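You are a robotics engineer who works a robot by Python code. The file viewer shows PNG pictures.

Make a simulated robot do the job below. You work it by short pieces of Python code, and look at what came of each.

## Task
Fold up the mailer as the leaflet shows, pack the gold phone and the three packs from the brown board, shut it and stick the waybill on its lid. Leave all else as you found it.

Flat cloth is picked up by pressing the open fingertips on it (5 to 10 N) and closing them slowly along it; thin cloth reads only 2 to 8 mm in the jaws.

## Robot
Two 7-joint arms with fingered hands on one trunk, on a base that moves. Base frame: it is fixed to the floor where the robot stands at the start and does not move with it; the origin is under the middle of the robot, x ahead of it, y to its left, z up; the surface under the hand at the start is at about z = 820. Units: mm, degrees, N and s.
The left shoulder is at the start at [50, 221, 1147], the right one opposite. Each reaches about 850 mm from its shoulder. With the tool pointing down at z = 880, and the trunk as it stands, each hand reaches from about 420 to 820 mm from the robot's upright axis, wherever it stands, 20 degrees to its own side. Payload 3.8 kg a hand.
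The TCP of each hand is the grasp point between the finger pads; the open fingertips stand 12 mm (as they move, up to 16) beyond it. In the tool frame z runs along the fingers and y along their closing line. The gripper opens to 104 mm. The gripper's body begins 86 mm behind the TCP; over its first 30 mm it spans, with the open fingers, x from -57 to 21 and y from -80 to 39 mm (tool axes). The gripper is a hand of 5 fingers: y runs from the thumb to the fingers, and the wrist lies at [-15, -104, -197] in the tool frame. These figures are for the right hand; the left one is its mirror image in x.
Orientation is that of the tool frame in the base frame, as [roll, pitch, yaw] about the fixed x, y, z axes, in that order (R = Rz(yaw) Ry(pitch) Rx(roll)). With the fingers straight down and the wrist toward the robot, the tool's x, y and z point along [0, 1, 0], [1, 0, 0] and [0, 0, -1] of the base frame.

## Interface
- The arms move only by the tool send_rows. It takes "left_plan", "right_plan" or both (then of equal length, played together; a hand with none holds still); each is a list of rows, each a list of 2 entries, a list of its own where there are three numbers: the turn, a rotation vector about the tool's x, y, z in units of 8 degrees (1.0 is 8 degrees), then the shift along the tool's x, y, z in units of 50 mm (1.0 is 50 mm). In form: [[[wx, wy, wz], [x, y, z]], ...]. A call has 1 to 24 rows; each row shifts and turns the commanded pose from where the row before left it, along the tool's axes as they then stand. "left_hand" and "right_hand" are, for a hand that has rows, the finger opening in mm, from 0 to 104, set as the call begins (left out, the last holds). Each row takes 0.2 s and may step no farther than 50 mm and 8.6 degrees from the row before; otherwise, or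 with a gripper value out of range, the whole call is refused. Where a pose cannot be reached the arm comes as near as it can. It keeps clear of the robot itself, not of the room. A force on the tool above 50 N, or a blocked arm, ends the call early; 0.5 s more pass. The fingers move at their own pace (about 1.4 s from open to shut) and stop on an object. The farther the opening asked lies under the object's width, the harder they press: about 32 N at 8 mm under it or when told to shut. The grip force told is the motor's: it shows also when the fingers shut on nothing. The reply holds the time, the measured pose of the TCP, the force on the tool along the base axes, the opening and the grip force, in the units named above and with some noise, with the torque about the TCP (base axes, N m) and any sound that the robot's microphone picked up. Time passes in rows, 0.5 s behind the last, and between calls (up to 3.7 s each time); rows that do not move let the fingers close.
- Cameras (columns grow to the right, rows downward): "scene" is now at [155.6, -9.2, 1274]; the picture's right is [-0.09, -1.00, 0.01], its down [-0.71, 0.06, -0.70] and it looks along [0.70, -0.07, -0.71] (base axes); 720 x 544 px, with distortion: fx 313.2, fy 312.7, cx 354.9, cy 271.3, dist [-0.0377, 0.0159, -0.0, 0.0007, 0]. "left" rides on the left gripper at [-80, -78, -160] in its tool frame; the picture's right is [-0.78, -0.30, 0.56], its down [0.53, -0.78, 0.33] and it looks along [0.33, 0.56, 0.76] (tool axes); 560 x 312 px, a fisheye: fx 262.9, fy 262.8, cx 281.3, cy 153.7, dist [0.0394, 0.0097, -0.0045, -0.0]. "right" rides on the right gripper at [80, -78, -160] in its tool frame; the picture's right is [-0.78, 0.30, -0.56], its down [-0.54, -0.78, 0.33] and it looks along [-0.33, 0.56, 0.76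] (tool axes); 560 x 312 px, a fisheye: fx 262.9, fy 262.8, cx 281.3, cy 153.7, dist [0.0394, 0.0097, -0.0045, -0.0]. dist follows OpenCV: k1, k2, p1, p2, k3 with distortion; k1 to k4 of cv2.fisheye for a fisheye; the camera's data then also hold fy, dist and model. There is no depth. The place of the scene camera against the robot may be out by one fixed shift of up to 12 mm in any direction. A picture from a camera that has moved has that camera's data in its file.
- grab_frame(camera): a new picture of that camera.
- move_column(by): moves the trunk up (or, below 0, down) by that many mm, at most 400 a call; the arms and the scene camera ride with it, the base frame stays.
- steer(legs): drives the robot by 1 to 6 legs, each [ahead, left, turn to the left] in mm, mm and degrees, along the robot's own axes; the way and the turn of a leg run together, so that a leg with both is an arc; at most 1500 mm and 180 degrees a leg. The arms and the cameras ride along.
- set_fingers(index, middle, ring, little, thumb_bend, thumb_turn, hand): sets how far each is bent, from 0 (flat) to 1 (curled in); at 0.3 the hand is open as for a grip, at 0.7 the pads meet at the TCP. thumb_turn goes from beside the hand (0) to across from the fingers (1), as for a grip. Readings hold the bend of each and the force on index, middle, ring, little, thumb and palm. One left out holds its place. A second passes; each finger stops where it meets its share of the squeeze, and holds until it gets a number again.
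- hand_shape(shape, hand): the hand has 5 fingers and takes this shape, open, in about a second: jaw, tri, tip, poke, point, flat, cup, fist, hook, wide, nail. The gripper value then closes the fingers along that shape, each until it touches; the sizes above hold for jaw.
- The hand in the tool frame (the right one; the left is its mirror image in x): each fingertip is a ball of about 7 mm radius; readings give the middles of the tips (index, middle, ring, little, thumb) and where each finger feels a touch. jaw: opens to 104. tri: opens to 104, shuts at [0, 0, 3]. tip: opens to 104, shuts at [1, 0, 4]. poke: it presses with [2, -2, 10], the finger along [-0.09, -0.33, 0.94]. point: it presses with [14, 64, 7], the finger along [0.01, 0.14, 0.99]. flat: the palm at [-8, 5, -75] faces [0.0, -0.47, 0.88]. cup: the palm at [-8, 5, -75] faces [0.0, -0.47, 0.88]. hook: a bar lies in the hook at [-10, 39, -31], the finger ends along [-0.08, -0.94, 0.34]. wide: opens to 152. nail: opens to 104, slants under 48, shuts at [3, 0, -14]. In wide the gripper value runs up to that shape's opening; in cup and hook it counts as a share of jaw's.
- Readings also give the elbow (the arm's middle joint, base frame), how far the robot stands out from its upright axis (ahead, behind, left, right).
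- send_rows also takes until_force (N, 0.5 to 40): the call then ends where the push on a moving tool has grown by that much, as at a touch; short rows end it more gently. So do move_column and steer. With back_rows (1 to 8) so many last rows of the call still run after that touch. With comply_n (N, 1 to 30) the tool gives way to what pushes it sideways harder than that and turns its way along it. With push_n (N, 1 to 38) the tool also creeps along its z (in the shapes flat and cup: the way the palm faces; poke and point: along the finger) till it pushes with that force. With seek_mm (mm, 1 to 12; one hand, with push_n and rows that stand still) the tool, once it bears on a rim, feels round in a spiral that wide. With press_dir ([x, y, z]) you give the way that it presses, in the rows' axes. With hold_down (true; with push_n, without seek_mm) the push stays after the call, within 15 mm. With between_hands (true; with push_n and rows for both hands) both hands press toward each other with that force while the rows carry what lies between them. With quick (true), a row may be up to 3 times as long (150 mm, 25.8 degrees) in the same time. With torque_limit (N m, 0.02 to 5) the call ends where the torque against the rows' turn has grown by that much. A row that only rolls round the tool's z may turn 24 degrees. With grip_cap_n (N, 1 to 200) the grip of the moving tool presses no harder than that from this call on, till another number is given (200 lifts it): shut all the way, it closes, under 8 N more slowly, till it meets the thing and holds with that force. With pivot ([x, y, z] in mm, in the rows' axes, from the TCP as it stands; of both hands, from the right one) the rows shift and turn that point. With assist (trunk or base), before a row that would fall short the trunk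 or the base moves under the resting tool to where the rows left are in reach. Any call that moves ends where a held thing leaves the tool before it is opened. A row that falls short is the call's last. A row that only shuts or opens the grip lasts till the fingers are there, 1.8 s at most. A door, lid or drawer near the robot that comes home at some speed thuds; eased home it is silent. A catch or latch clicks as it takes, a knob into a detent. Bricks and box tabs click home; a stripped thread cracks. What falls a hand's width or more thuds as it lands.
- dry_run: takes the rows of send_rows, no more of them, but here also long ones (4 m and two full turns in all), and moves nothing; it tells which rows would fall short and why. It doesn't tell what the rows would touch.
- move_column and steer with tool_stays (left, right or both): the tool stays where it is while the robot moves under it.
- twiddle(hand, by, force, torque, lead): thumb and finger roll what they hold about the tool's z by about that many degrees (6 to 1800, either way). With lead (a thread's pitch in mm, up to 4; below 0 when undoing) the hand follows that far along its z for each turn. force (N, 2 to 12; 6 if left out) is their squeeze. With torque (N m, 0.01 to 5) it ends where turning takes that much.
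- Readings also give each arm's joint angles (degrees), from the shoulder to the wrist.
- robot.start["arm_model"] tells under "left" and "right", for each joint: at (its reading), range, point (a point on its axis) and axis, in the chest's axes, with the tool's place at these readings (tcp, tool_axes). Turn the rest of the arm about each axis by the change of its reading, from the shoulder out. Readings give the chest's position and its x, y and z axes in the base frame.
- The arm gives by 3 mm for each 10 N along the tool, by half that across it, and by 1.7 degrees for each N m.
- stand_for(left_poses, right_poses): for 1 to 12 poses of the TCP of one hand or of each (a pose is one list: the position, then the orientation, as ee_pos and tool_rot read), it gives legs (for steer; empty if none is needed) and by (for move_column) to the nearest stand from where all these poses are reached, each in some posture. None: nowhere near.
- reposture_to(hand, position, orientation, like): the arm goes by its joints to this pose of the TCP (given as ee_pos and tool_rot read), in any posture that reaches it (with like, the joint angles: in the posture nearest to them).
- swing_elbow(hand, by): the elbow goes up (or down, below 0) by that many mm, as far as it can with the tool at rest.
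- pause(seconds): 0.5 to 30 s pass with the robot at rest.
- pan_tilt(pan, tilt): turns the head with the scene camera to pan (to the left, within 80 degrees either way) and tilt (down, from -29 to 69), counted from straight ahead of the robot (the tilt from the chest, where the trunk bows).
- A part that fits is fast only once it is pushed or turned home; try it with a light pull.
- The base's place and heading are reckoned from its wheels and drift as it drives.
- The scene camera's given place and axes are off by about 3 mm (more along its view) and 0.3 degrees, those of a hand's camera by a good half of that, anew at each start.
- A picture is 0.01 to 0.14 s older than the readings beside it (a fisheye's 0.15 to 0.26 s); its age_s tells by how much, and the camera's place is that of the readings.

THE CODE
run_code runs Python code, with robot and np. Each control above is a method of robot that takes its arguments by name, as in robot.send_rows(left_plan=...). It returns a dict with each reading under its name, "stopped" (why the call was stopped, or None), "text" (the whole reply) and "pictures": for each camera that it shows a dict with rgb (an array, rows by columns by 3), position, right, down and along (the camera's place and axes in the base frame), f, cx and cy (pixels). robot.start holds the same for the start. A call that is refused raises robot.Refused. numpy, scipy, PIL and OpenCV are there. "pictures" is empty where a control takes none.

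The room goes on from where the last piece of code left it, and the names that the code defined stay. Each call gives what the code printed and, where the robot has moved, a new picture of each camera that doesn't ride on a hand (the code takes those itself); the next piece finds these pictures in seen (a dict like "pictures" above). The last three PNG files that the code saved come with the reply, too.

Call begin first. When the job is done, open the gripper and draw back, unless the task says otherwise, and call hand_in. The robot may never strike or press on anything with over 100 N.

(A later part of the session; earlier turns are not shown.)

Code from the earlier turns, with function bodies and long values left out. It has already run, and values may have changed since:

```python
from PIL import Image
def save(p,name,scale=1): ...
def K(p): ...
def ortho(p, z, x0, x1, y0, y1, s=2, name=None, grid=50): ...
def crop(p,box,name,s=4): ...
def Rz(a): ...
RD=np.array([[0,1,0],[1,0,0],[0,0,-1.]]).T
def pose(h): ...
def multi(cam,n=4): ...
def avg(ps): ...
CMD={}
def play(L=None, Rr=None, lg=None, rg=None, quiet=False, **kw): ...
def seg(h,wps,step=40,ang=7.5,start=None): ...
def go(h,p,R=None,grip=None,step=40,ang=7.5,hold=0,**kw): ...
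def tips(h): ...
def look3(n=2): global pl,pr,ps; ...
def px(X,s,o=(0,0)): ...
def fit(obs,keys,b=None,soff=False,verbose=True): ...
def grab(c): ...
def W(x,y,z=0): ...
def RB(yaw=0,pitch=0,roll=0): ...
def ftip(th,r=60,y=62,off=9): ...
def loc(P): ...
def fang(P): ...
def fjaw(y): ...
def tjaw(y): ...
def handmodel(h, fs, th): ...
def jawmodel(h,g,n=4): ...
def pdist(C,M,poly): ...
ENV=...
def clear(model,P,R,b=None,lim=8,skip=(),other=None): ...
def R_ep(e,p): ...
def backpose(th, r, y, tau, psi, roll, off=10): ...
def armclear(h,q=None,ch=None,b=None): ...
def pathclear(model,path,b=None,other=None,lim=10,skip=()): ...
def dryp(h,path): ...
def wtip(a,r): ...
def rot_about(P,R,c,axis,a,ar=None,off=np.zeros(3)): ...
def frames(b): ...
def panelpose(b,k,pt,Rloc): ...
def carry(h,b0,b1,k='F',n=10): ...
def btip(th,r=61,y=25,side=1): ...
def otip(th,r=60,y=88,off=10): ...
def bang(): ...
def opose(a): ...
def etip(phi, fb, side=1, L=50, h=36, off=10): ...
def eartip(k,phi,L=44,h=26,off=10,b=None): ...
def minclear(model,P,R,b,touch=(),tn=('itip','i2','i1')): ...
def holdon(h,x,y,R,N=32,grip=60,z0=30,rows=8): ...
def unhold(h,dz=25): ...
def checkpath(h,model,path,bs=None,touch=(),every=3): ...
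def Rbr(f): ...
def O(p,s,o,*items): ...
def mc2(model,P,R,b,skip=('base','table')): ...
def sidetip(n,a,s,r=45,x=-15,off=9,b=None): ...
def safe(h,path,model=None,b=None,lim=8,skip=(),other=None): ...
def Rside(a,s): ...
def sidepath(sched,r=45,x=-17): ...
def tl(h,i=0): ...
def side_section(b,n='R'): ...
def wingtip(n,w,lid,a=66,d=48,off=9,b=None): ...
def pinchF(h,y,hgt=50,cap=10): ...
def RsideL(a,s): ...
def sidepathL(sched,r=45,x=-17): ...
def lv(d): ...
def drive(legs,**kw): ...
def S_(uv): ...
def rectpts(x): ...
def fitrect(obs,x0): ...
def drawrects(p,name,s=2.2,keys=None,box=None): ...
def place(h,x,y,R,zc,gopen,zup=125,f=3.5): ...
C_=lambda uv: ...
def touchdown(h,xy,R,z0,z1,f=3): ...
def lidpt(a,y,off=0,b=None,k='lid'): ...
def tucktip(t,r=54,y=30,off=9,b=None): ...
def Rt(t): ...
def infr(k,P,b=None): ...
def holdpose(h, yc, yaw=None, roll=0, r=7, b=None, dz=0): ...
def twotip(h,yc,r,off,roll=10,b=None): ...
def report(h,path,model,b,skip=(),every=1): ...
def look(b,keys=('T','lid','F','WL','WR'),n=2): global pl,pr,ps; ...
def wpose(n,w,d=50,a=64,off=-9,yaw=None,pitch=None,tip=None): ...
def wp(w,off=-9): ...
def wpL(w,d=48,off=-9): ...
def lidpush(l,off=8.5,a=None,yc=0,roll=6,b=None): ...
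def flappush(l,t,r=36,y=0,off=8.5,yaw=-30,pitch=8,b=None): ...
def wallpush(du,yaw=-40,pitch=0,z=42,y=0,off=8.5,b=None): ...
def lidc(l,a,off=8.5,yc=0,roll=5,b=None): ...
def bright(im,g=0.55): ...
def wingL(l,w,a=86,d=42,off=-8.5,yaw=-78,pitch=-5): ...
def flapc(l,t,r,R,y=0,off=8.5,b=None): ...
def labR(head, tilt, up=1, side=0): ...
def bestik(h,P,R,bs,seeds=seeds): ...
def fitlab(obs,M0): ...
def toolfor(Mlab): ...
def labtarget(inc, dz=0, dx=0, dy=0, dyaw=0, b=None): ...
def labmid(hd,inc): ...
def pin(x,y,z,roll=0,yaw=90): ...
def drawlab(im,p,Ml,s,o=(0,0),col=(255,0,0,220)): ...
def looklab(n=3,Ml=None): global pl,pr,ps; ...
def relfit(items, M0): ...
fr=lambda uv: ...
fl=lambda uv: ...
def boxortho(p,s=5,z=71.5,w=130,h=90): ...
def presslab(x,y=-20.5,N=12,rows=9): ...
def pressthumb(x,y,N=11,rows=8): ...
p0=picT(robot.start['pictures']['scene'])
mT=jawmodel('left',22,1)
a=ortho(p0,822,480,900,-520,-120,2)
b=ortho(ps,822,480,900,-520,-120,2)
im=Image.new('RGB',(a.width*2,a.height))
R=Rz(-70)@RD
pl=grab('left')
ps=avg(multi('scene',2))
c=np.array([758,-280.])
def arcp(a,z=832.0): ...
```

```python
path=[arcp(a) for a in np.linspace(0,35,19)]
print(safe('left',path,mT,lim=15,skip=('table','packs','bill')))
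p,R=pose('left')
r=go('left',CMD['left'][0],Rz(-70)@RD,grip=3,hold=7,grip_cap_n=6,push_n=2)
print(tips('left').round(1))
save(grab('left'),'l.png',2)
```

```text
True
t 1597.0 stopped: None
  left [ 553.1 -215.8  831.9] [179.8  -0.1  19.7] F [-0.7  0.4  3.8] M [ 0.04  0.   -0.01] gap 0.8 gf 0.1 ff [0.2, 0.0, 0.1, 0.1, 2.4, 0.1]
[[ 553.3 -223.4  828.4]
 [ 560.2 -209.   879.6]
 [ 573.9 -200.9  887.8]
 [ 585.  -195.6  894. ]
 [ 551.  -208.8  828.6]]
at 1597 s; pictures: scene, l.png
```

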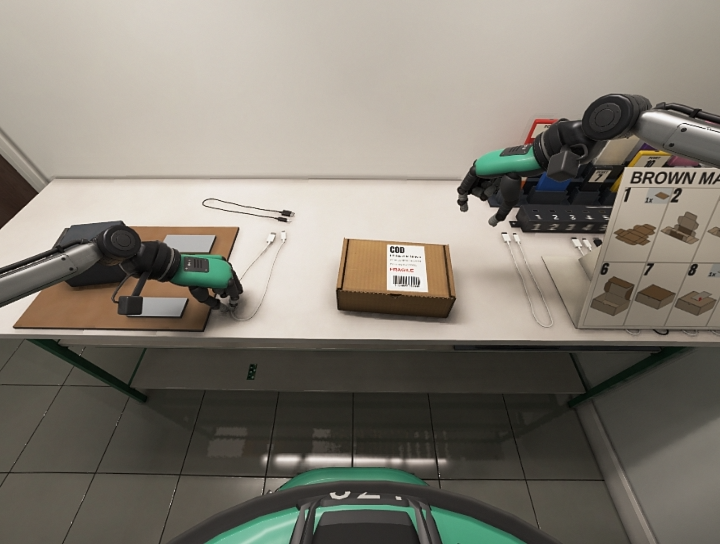

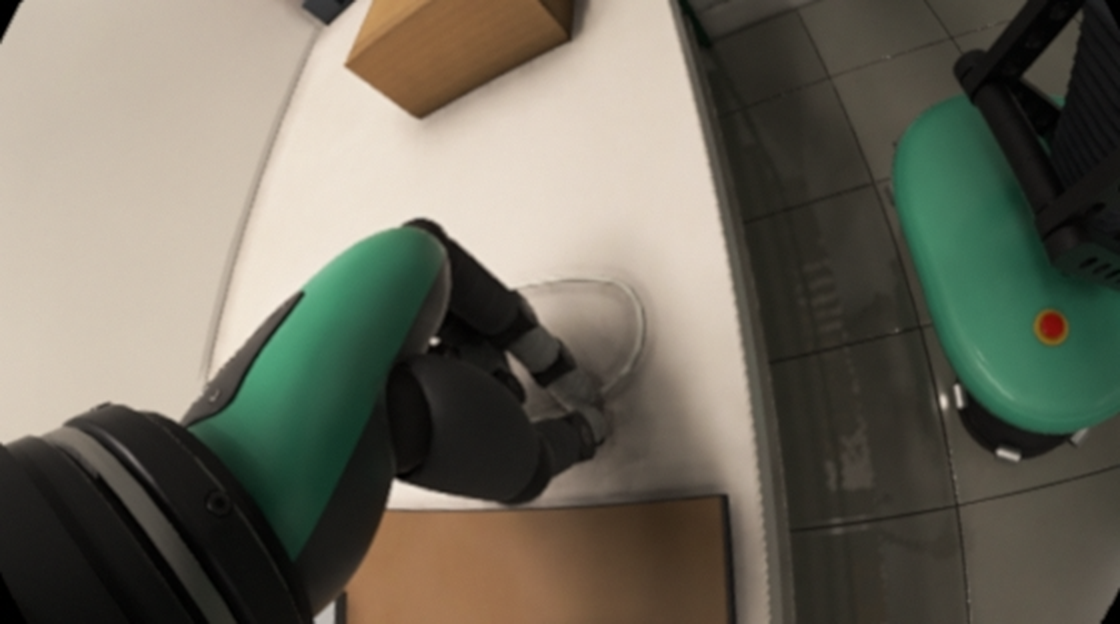

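```python
z=CMD['left'][0][2]
r=play(L=[arcp(a,z) for a in np.linspace(0,18,19)],push_n=2)
save(grab('left'),'l.png',2)
ps=avg(multi('scene',2)); ortho(ps,822,480,800,-460,-160,3,'o.png')
```

```text
t 1601.3 stopped: None
  left [ 545.8 -283.3  832.3] [179.9   0.3  35.4] F [0.9 0.8 3.5] M [ 0.01 -0.04  0.  ] gap 2.4 gf 0.0 ff [2.2, 0.1, 0.0, 0.1, 0.0, 0.0]
at 1601 s; pictures: scene, l.png, o.png
```

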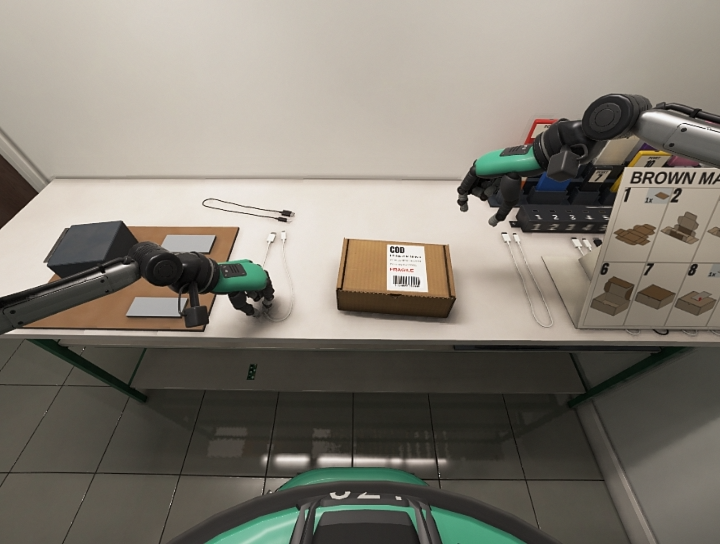

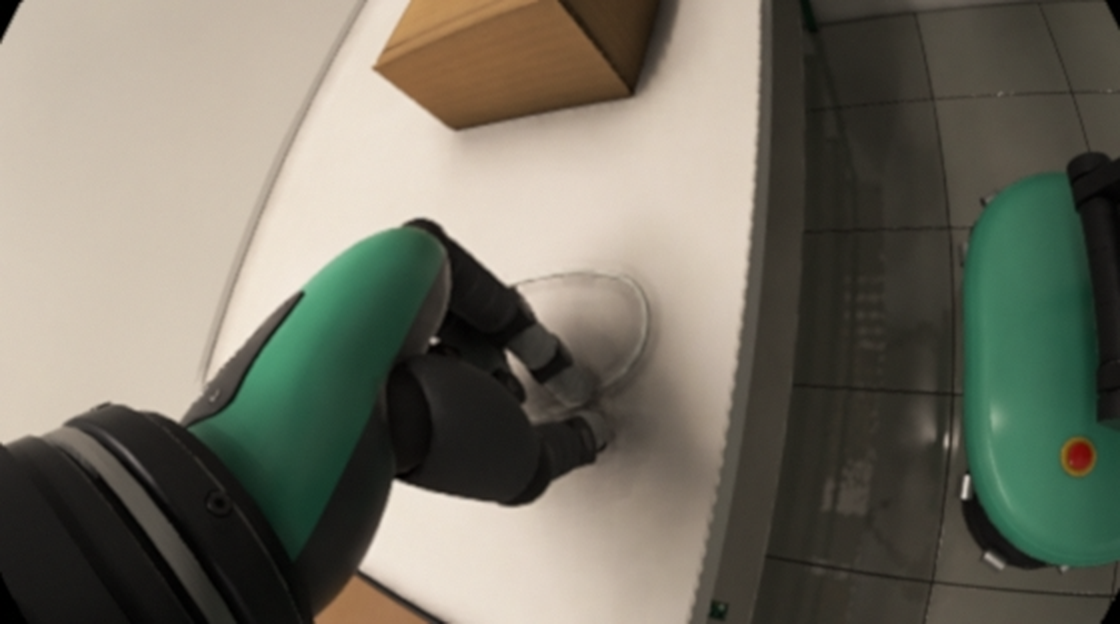

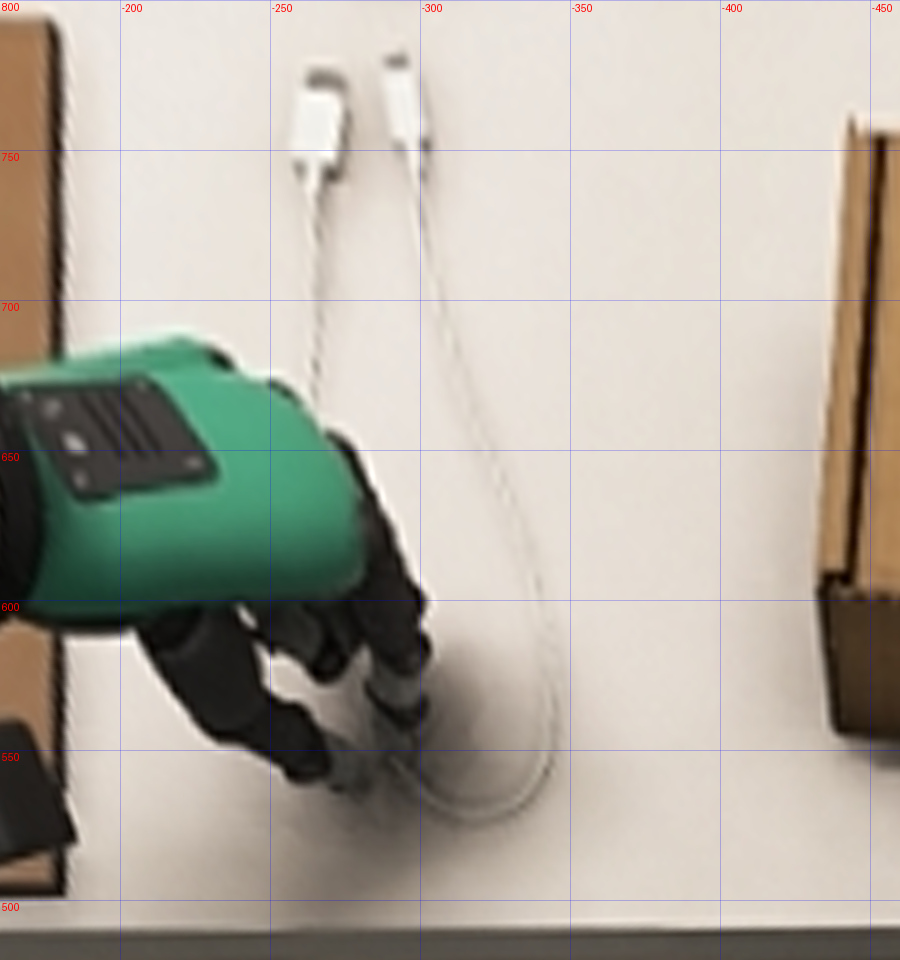

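```python
z=CMD['left'][0][2]
r=play(L=[arcp(a,z) for a in np.linspace(19,34,16)],push_n=2)
save(grab('left'),'l.png',2)
ps=avg(multi('scene',2))
a=ortho(p0,822,480,800,-460,-200,3); b=ortho(ps,822,480,800,-460,-200,3)
im=Image.new('RGB',(a.width*2,a.height)); im.paste(a,(0,0)); im.paste(b,(a.width,0)); im.save('o.png')
```

```text
t 1605.0 stopped: None
  left [ 555.7 -341.   832.1] [-179.9   -0.1   49.2] F [-0.6  0.5  3.6] M [ 0.    0.   -0.03] gap 3.2 gf 0.0 ff [0.6, 0.0, 0.0, 0.0, 1.2, 0.0]
at 1605 s; pictures: scene, l.png, o.png
```

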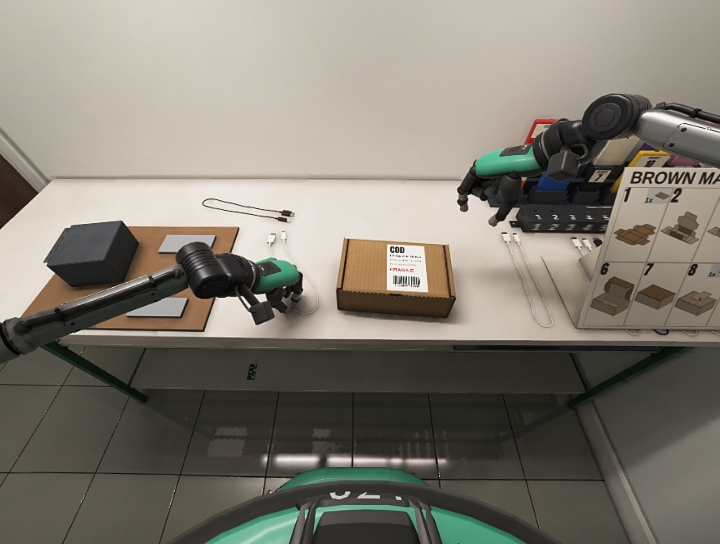

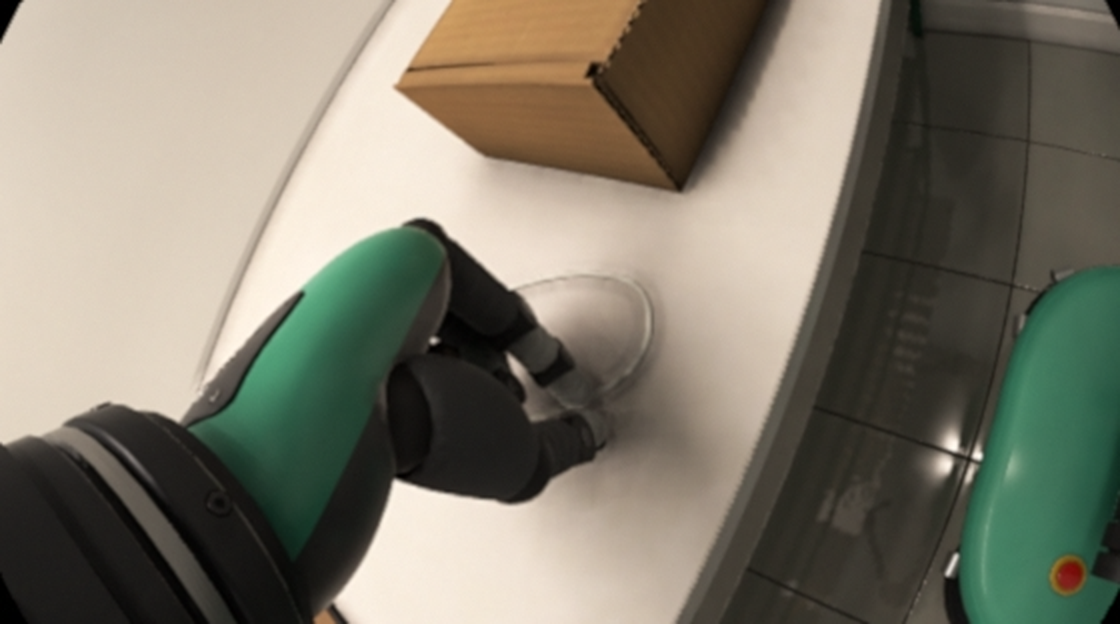

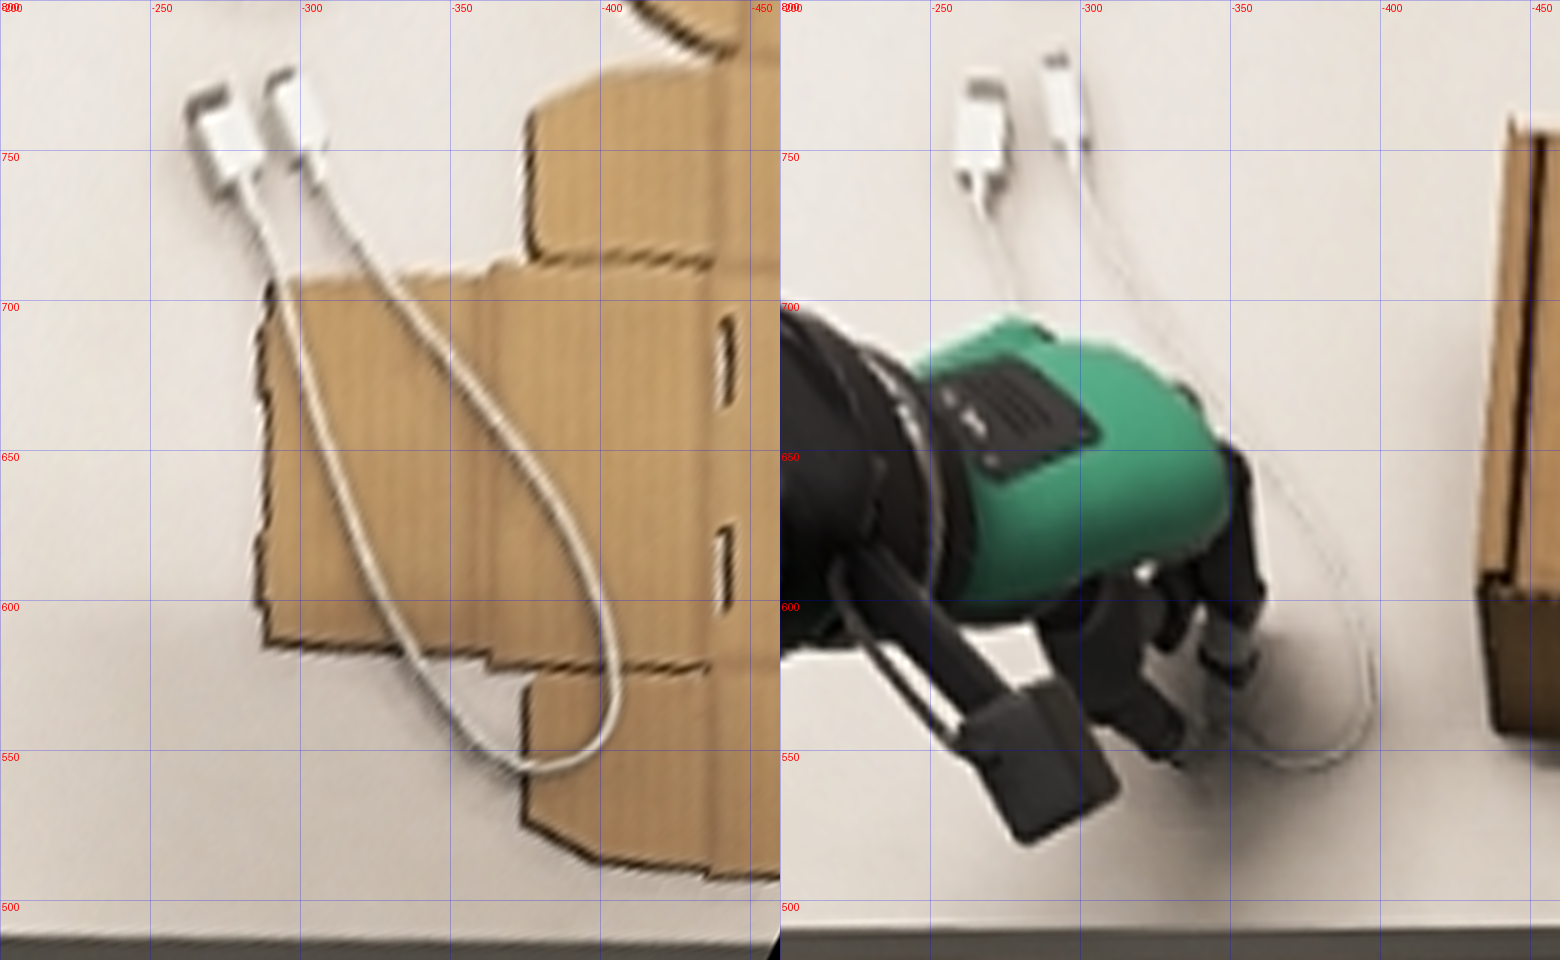

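```python
z=CMD['left'][0][2]
r=play(L=[arcp(a,z) for a in (34.5,35,35.3,35.3)],push_n=2)
p,R=CMD['left']
r=go('left',p+[0,0,1.0],R,grip=18,hold=4,grip_cap_n=200)
r=go('left',p+[0,0,40],R,step=8)
r=go('left',[600,-180,960],Rz(-50)@RD,step=25)
ps=avg(multi('scene',3))
a=ortho(p0,822,480,800,-460,-200,3); b=ortho(ps,822,480,800,-460,-200,3)
im=Image.new('RGB',(a.width*2,a.height)); im.paste(a,(0,0)); im.paste(b,(a.width,0)); im.save('o.png')
```

```text
t 1606.1 stopped: None
  left [ 558.1 -347.2  833. ] [-179.9    0.1   50.1] F [-0.3  1.1  2.2] M [-0.01 -0.03  0.01] gap 1.0 gf 0.0 ff [1.0, 0.0, 0.0, 0.1, 0.1, 0.0]
t 1607.4 stopped: None
  left [ 558.3 -347.5  833. ] [-179.9    0.2   50.1] F [-1.   0.3  0.8] M [-0.03 -0.02 -0.02] gap 15.9 gf 0.0 ff [0.4, 0.1, 0.0, 0.1, 0.0, 0.1]
t 1608.8 stopped: None
  left [ 558.4 -346.9  871.6] [-179.8    0.1   50.1] F [-0.4 -0.4 -1.2] M [-0.02  0.02  0.04] gap 16.8 gf 0.1 ff [0.0, 0.0, 0.0, 0.0, 0.1, 0.1]
t 1611.0 stopped: None
  left [ 596.6 -180.1  959.7] [179.9   0.1  40.3] F [ 0.5 -0.2  0.7] M [ 0.02  0.01 -0.01] gap 16.8 gf 0.0 ff [0.0, 0.0, 0.0, 0.1, 0.0, 0.1]
at 1611 s; pictures: scene, o.png
```

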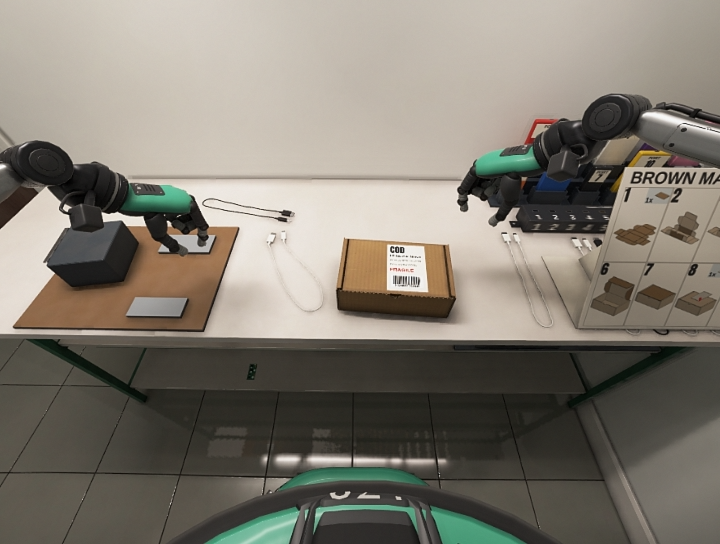

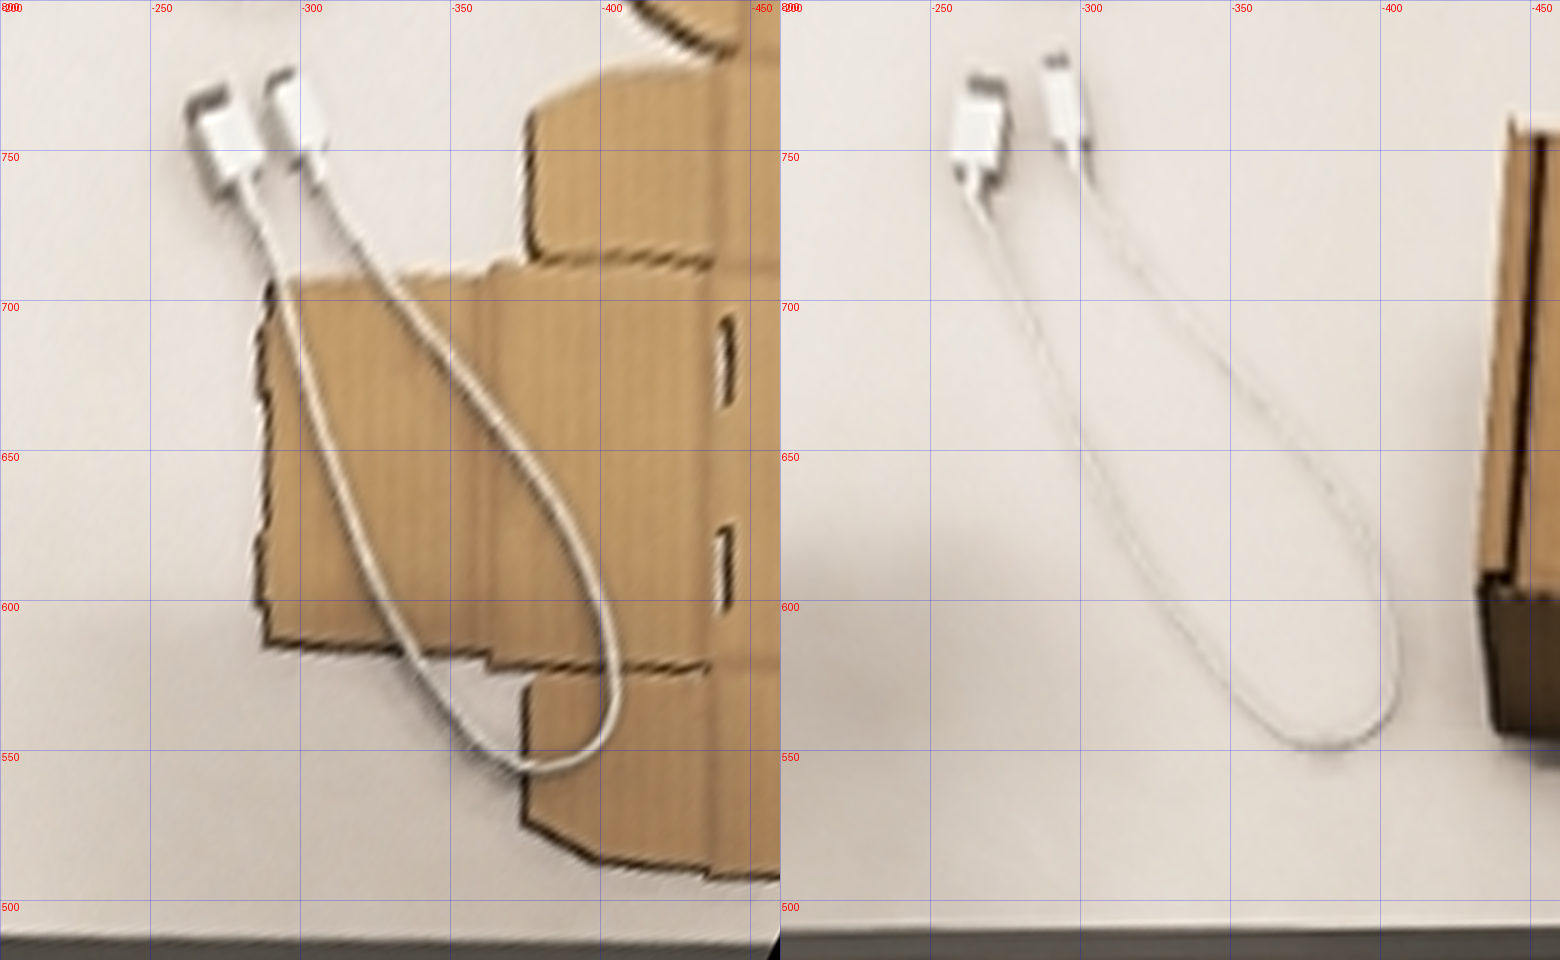

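```python
R=Rz(22)@RD
path=seg('left',[([700,-215,930],Rz(0)@RD),([741,-240,860],R)],25,7)
print(safe('left',path,mT,lim=12,skip=('table','packs','bill')))
r=play(L=path+[path[-1]]*2,lg=3)
print(tips('left').round(1))
pl=avg(multi('left',2)); save(pl,'l.png',2)
ortho(pl,826,690,810,-340,-200,6,'o.png',grid=10)
```

```text
True
t 1614.0 stopped: None
  left [ 739.  -238.2  860.1] [179.8   0.  112.6] F [0.4 0.1 0.4] M [-0.03 -0.01  0.02] gap 4.2 gf 0.0 ff [0.0, 0.1, 0.1, 0.0, 0.1, 0.1]
[[ 746.5 -235.9  856.3]
 [ 731.8 -231.3  907.8]
 [ 722.9 -217.6  914.8]
 [ 717.5 -208.2  922.3]
 [ 729.3 -242.1  856.8]]
at 1614 s; pictures: scene, l.png, o.png
```

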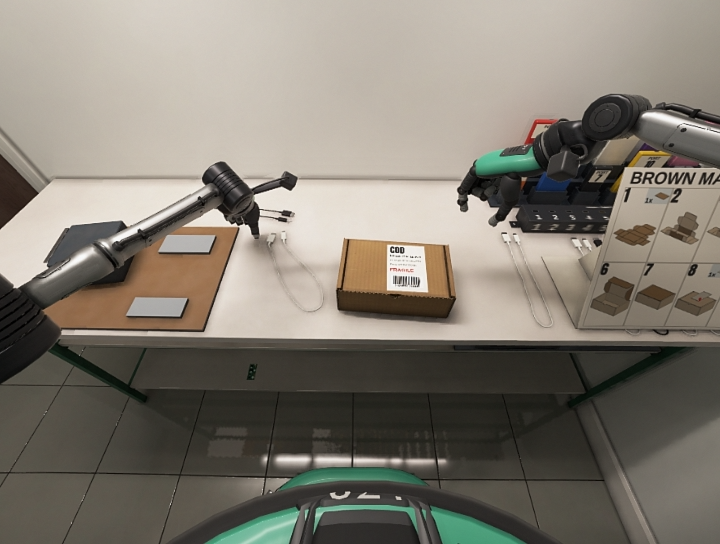

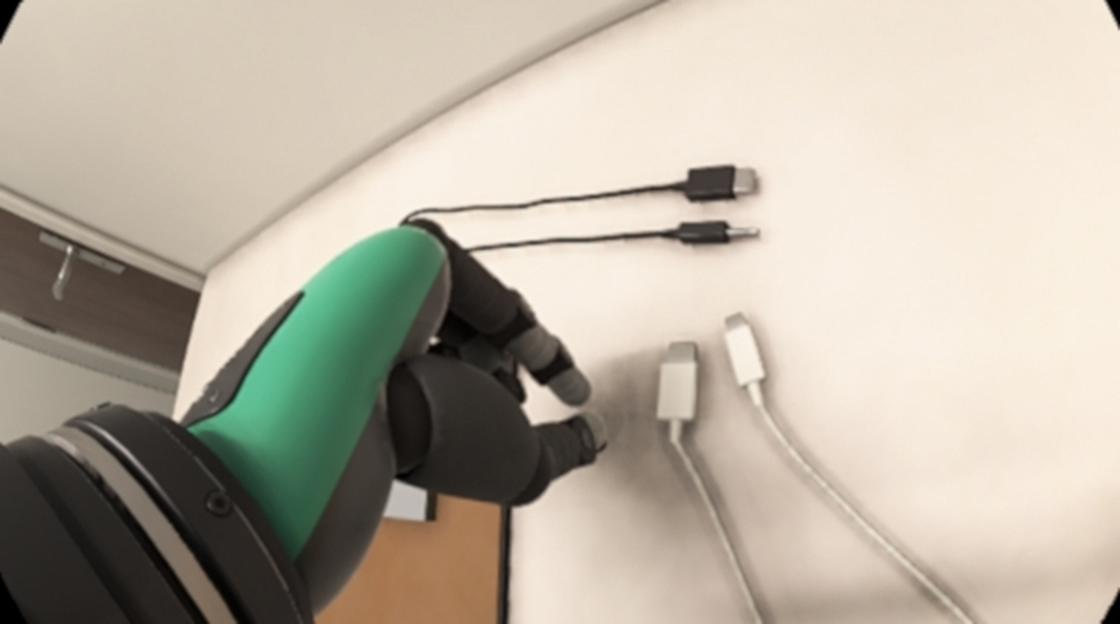

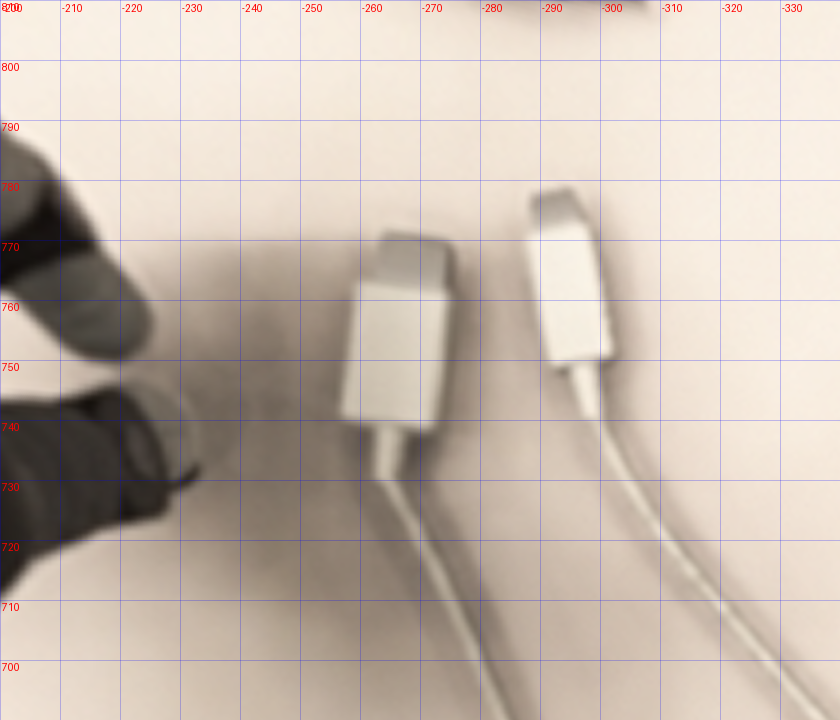

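```python
R=Rz(22)@RD
go('left',[753,-242,842],R,step=6,quiet=True)
r=go('left',[753,-242,833.3],R,step=1.5,until_force=3); print(tips('left').round(1))
p=CMD['left'][0]
r=go('left',[752,-256.5,max(p[2],833.0)],R,step=1.5,hold=1); print(tips('left').round(1))
pl=avg(multi('left',2)); save(pl,'l.png',2)
ortho(pl,826,690,810,-340,-200,6,'o.png',grid=10)
```

```text
t 1616.8 stopped: None
  left [ 750.  -240.2  832.1] [179.9  -0.1 112.3] F [0.3 0.6 1.2] M [-0.04  0.01 -0.02] gap 4.2 gf 0.1 ff [0.1, 0.0, 0.0, 0.1, 0.2, 0.0]
[[ 757.5 -238.   828.3]
 [ 743.  -233.4  879.8]
 [ 734.1 -219.6  886.8]
 [ 728.8 -210.2  894.3]
 [ 740.2 -244.1  828.8]]
t 1619.1 stopped: None
  left [ 751.2 -255.1  833.6] [179.9  -0.1 112.3] F [ 1.2 -0.3 -0.1] M [-0.01  0.03  0.01] gap 4.2 gf 0.0 ff [0.0, 0.0, 0.0, 0.0, 0.0, 0.1]
[[ 758.7 -252.9  829.8]
 [ 744.2 -248.3  881.3]
 [ 735.3 -234.5  888.3]
 [ 730.  -225.1  895.8]
 [ 741.4 -259.   830.3]]
at 1619 s; pictures: scene, l.png, o.png
```

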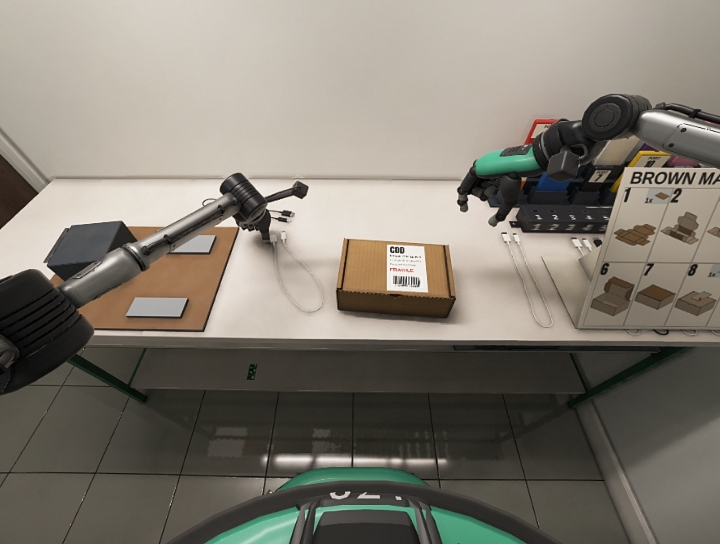

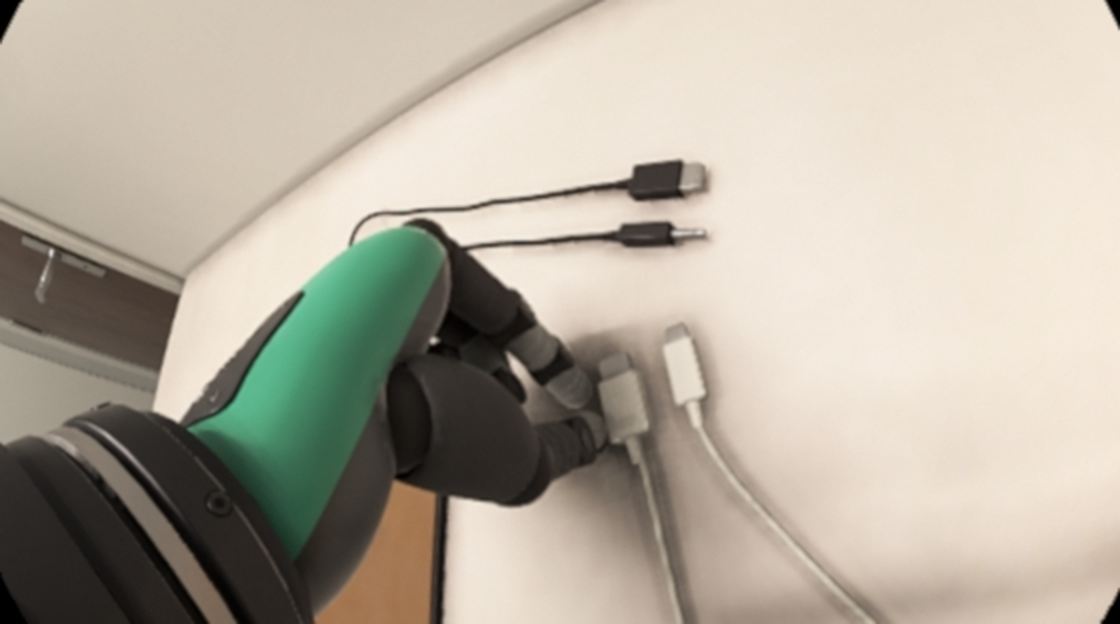

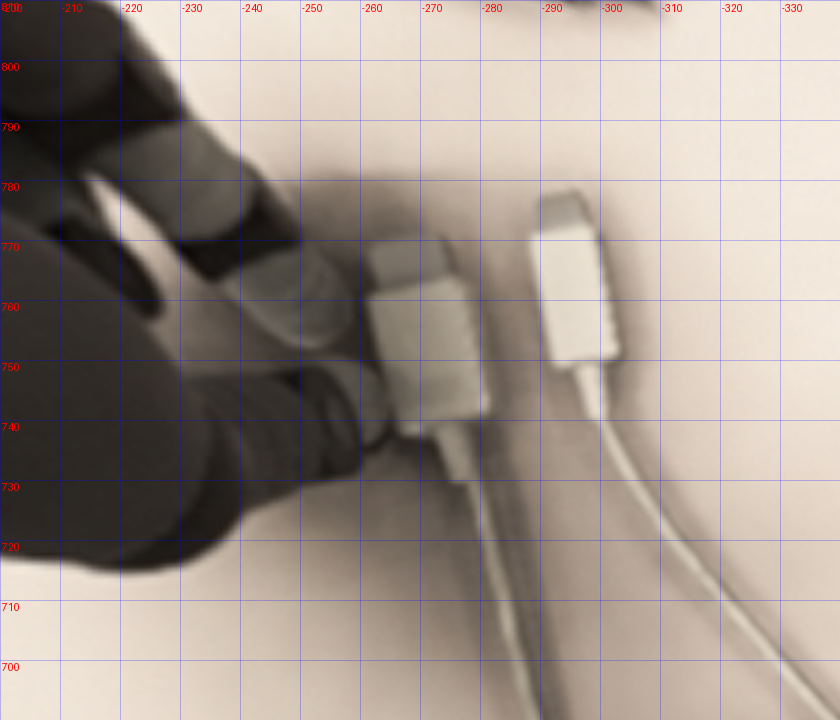

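```python
R=Rz(22)@RD
r=go('left',[751,-259,833.3],R,step=1.2,hold=1,quiet=True)
go('left',[753,-250,834],R,step=3,quiet=True)
go('left',[748,-242,865],R,step=8,quiet=True)
pl=avg(multi('left',2)); ortho(pl,826,690,810,-340,-200,6,'l.png',grid=10)
path=seg('left',[([700,-215,930],Rz(0)@RD),([600,-130,1010],Rz(-40)@RD)],25,7)
print(safe('left',path,mT,lim=12,skip=('table','packs','bill')))
r=play(L=path+[path[-1]]*2,lg=60)
ps=avg(multi('scene',3))
a=ortho(p0,822,480,800,-460,-200,3); b=ortho(ps,822,480,800,-460,-200,3)
im=Image.new('RGB',(a.width*2,a.height)); im.paste(a,(0,0)); im.paste(b,(a.width,0)); im.save('o.png')
```

```text
True
t 1626.0 stopped: None
  left [ 597.9 -128.1 1009. ] [179.9  -0.3  50.1] F [-0.5 -0.2 -0.6] M [ 0.   -0.03 -0.01] gap 59.4 gf 0.0 ff [0.0, 0.0, 0.0, 0.0, 0.0, 0.0]
at 1626 s; pictures: scene, l.png, o.png
```

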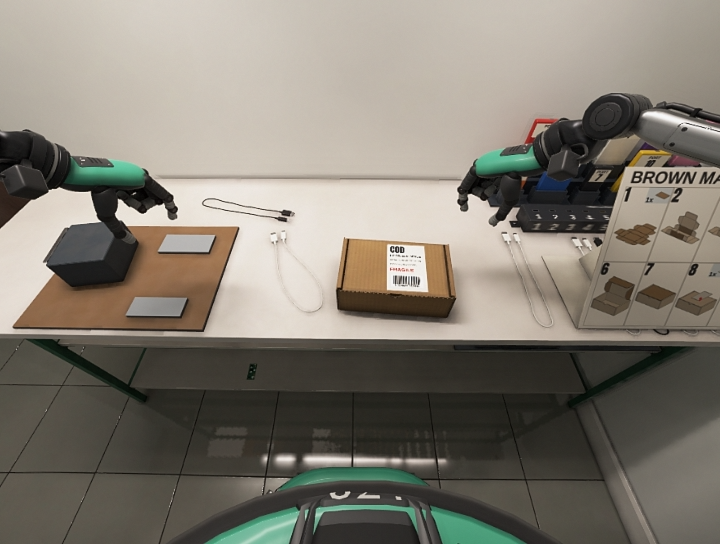

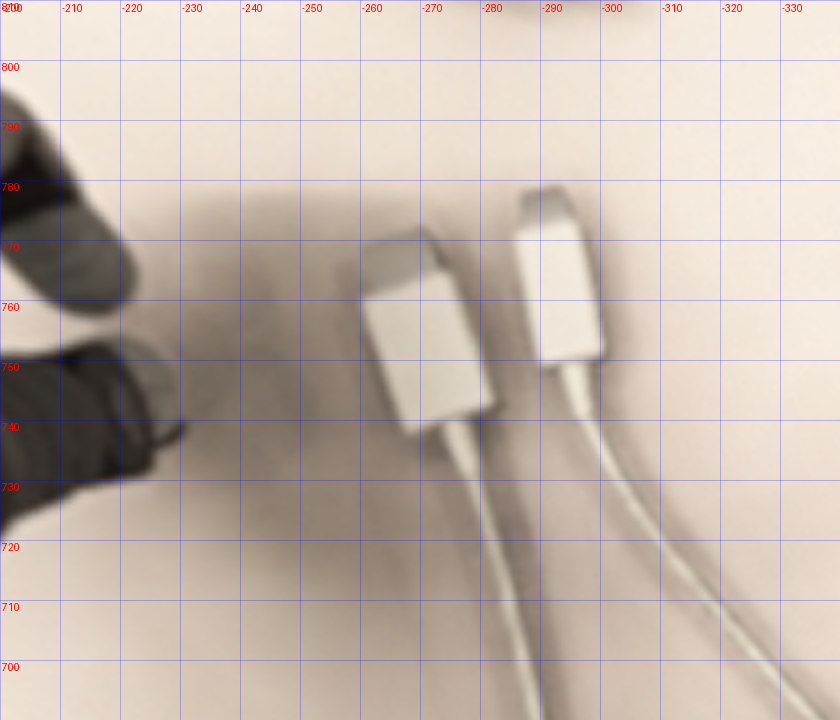

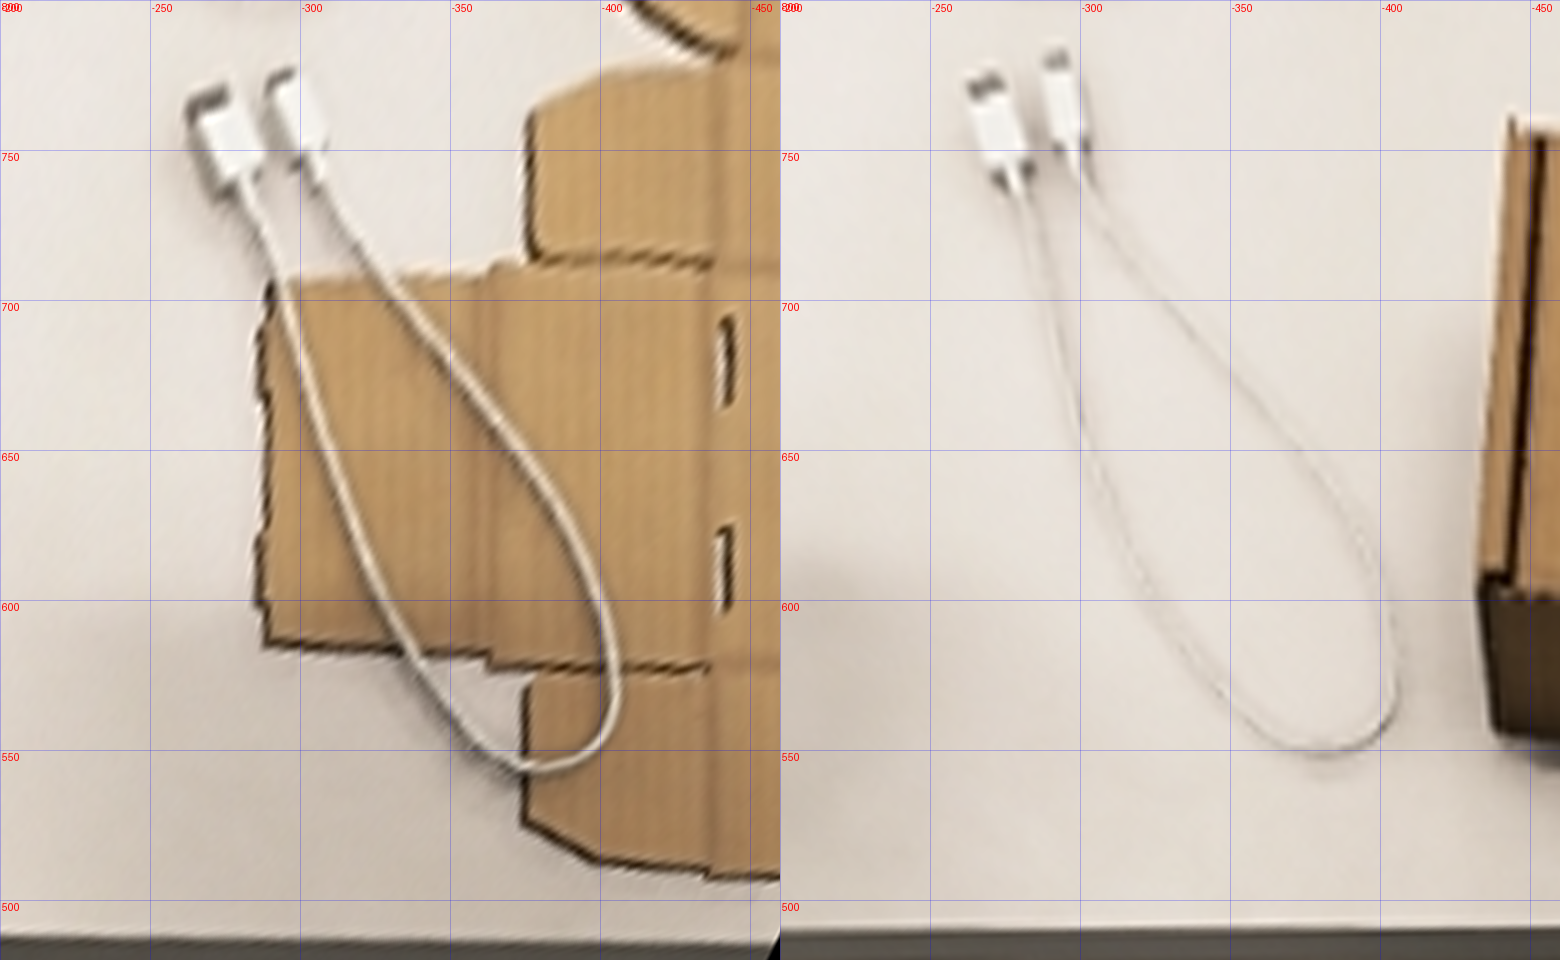

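```python
a=ortho(p0,826,470,950,-1000,250,1.2,grid=100); b=ortho(ps,826,470,950,-1000,250,1.2,grid=100)
im=Image.new('RGB',(a.width,a.height*2)); im.paste(a,(0,0)); im.paste(b,(0,a.height)); im.save('o.png')
save(p0,'p0.png',1.8)
crop(ps,(320,225,470,330),'b.png',8)
```

```text
at 1626 s; pictures: o.png, p0.png, b.png
```

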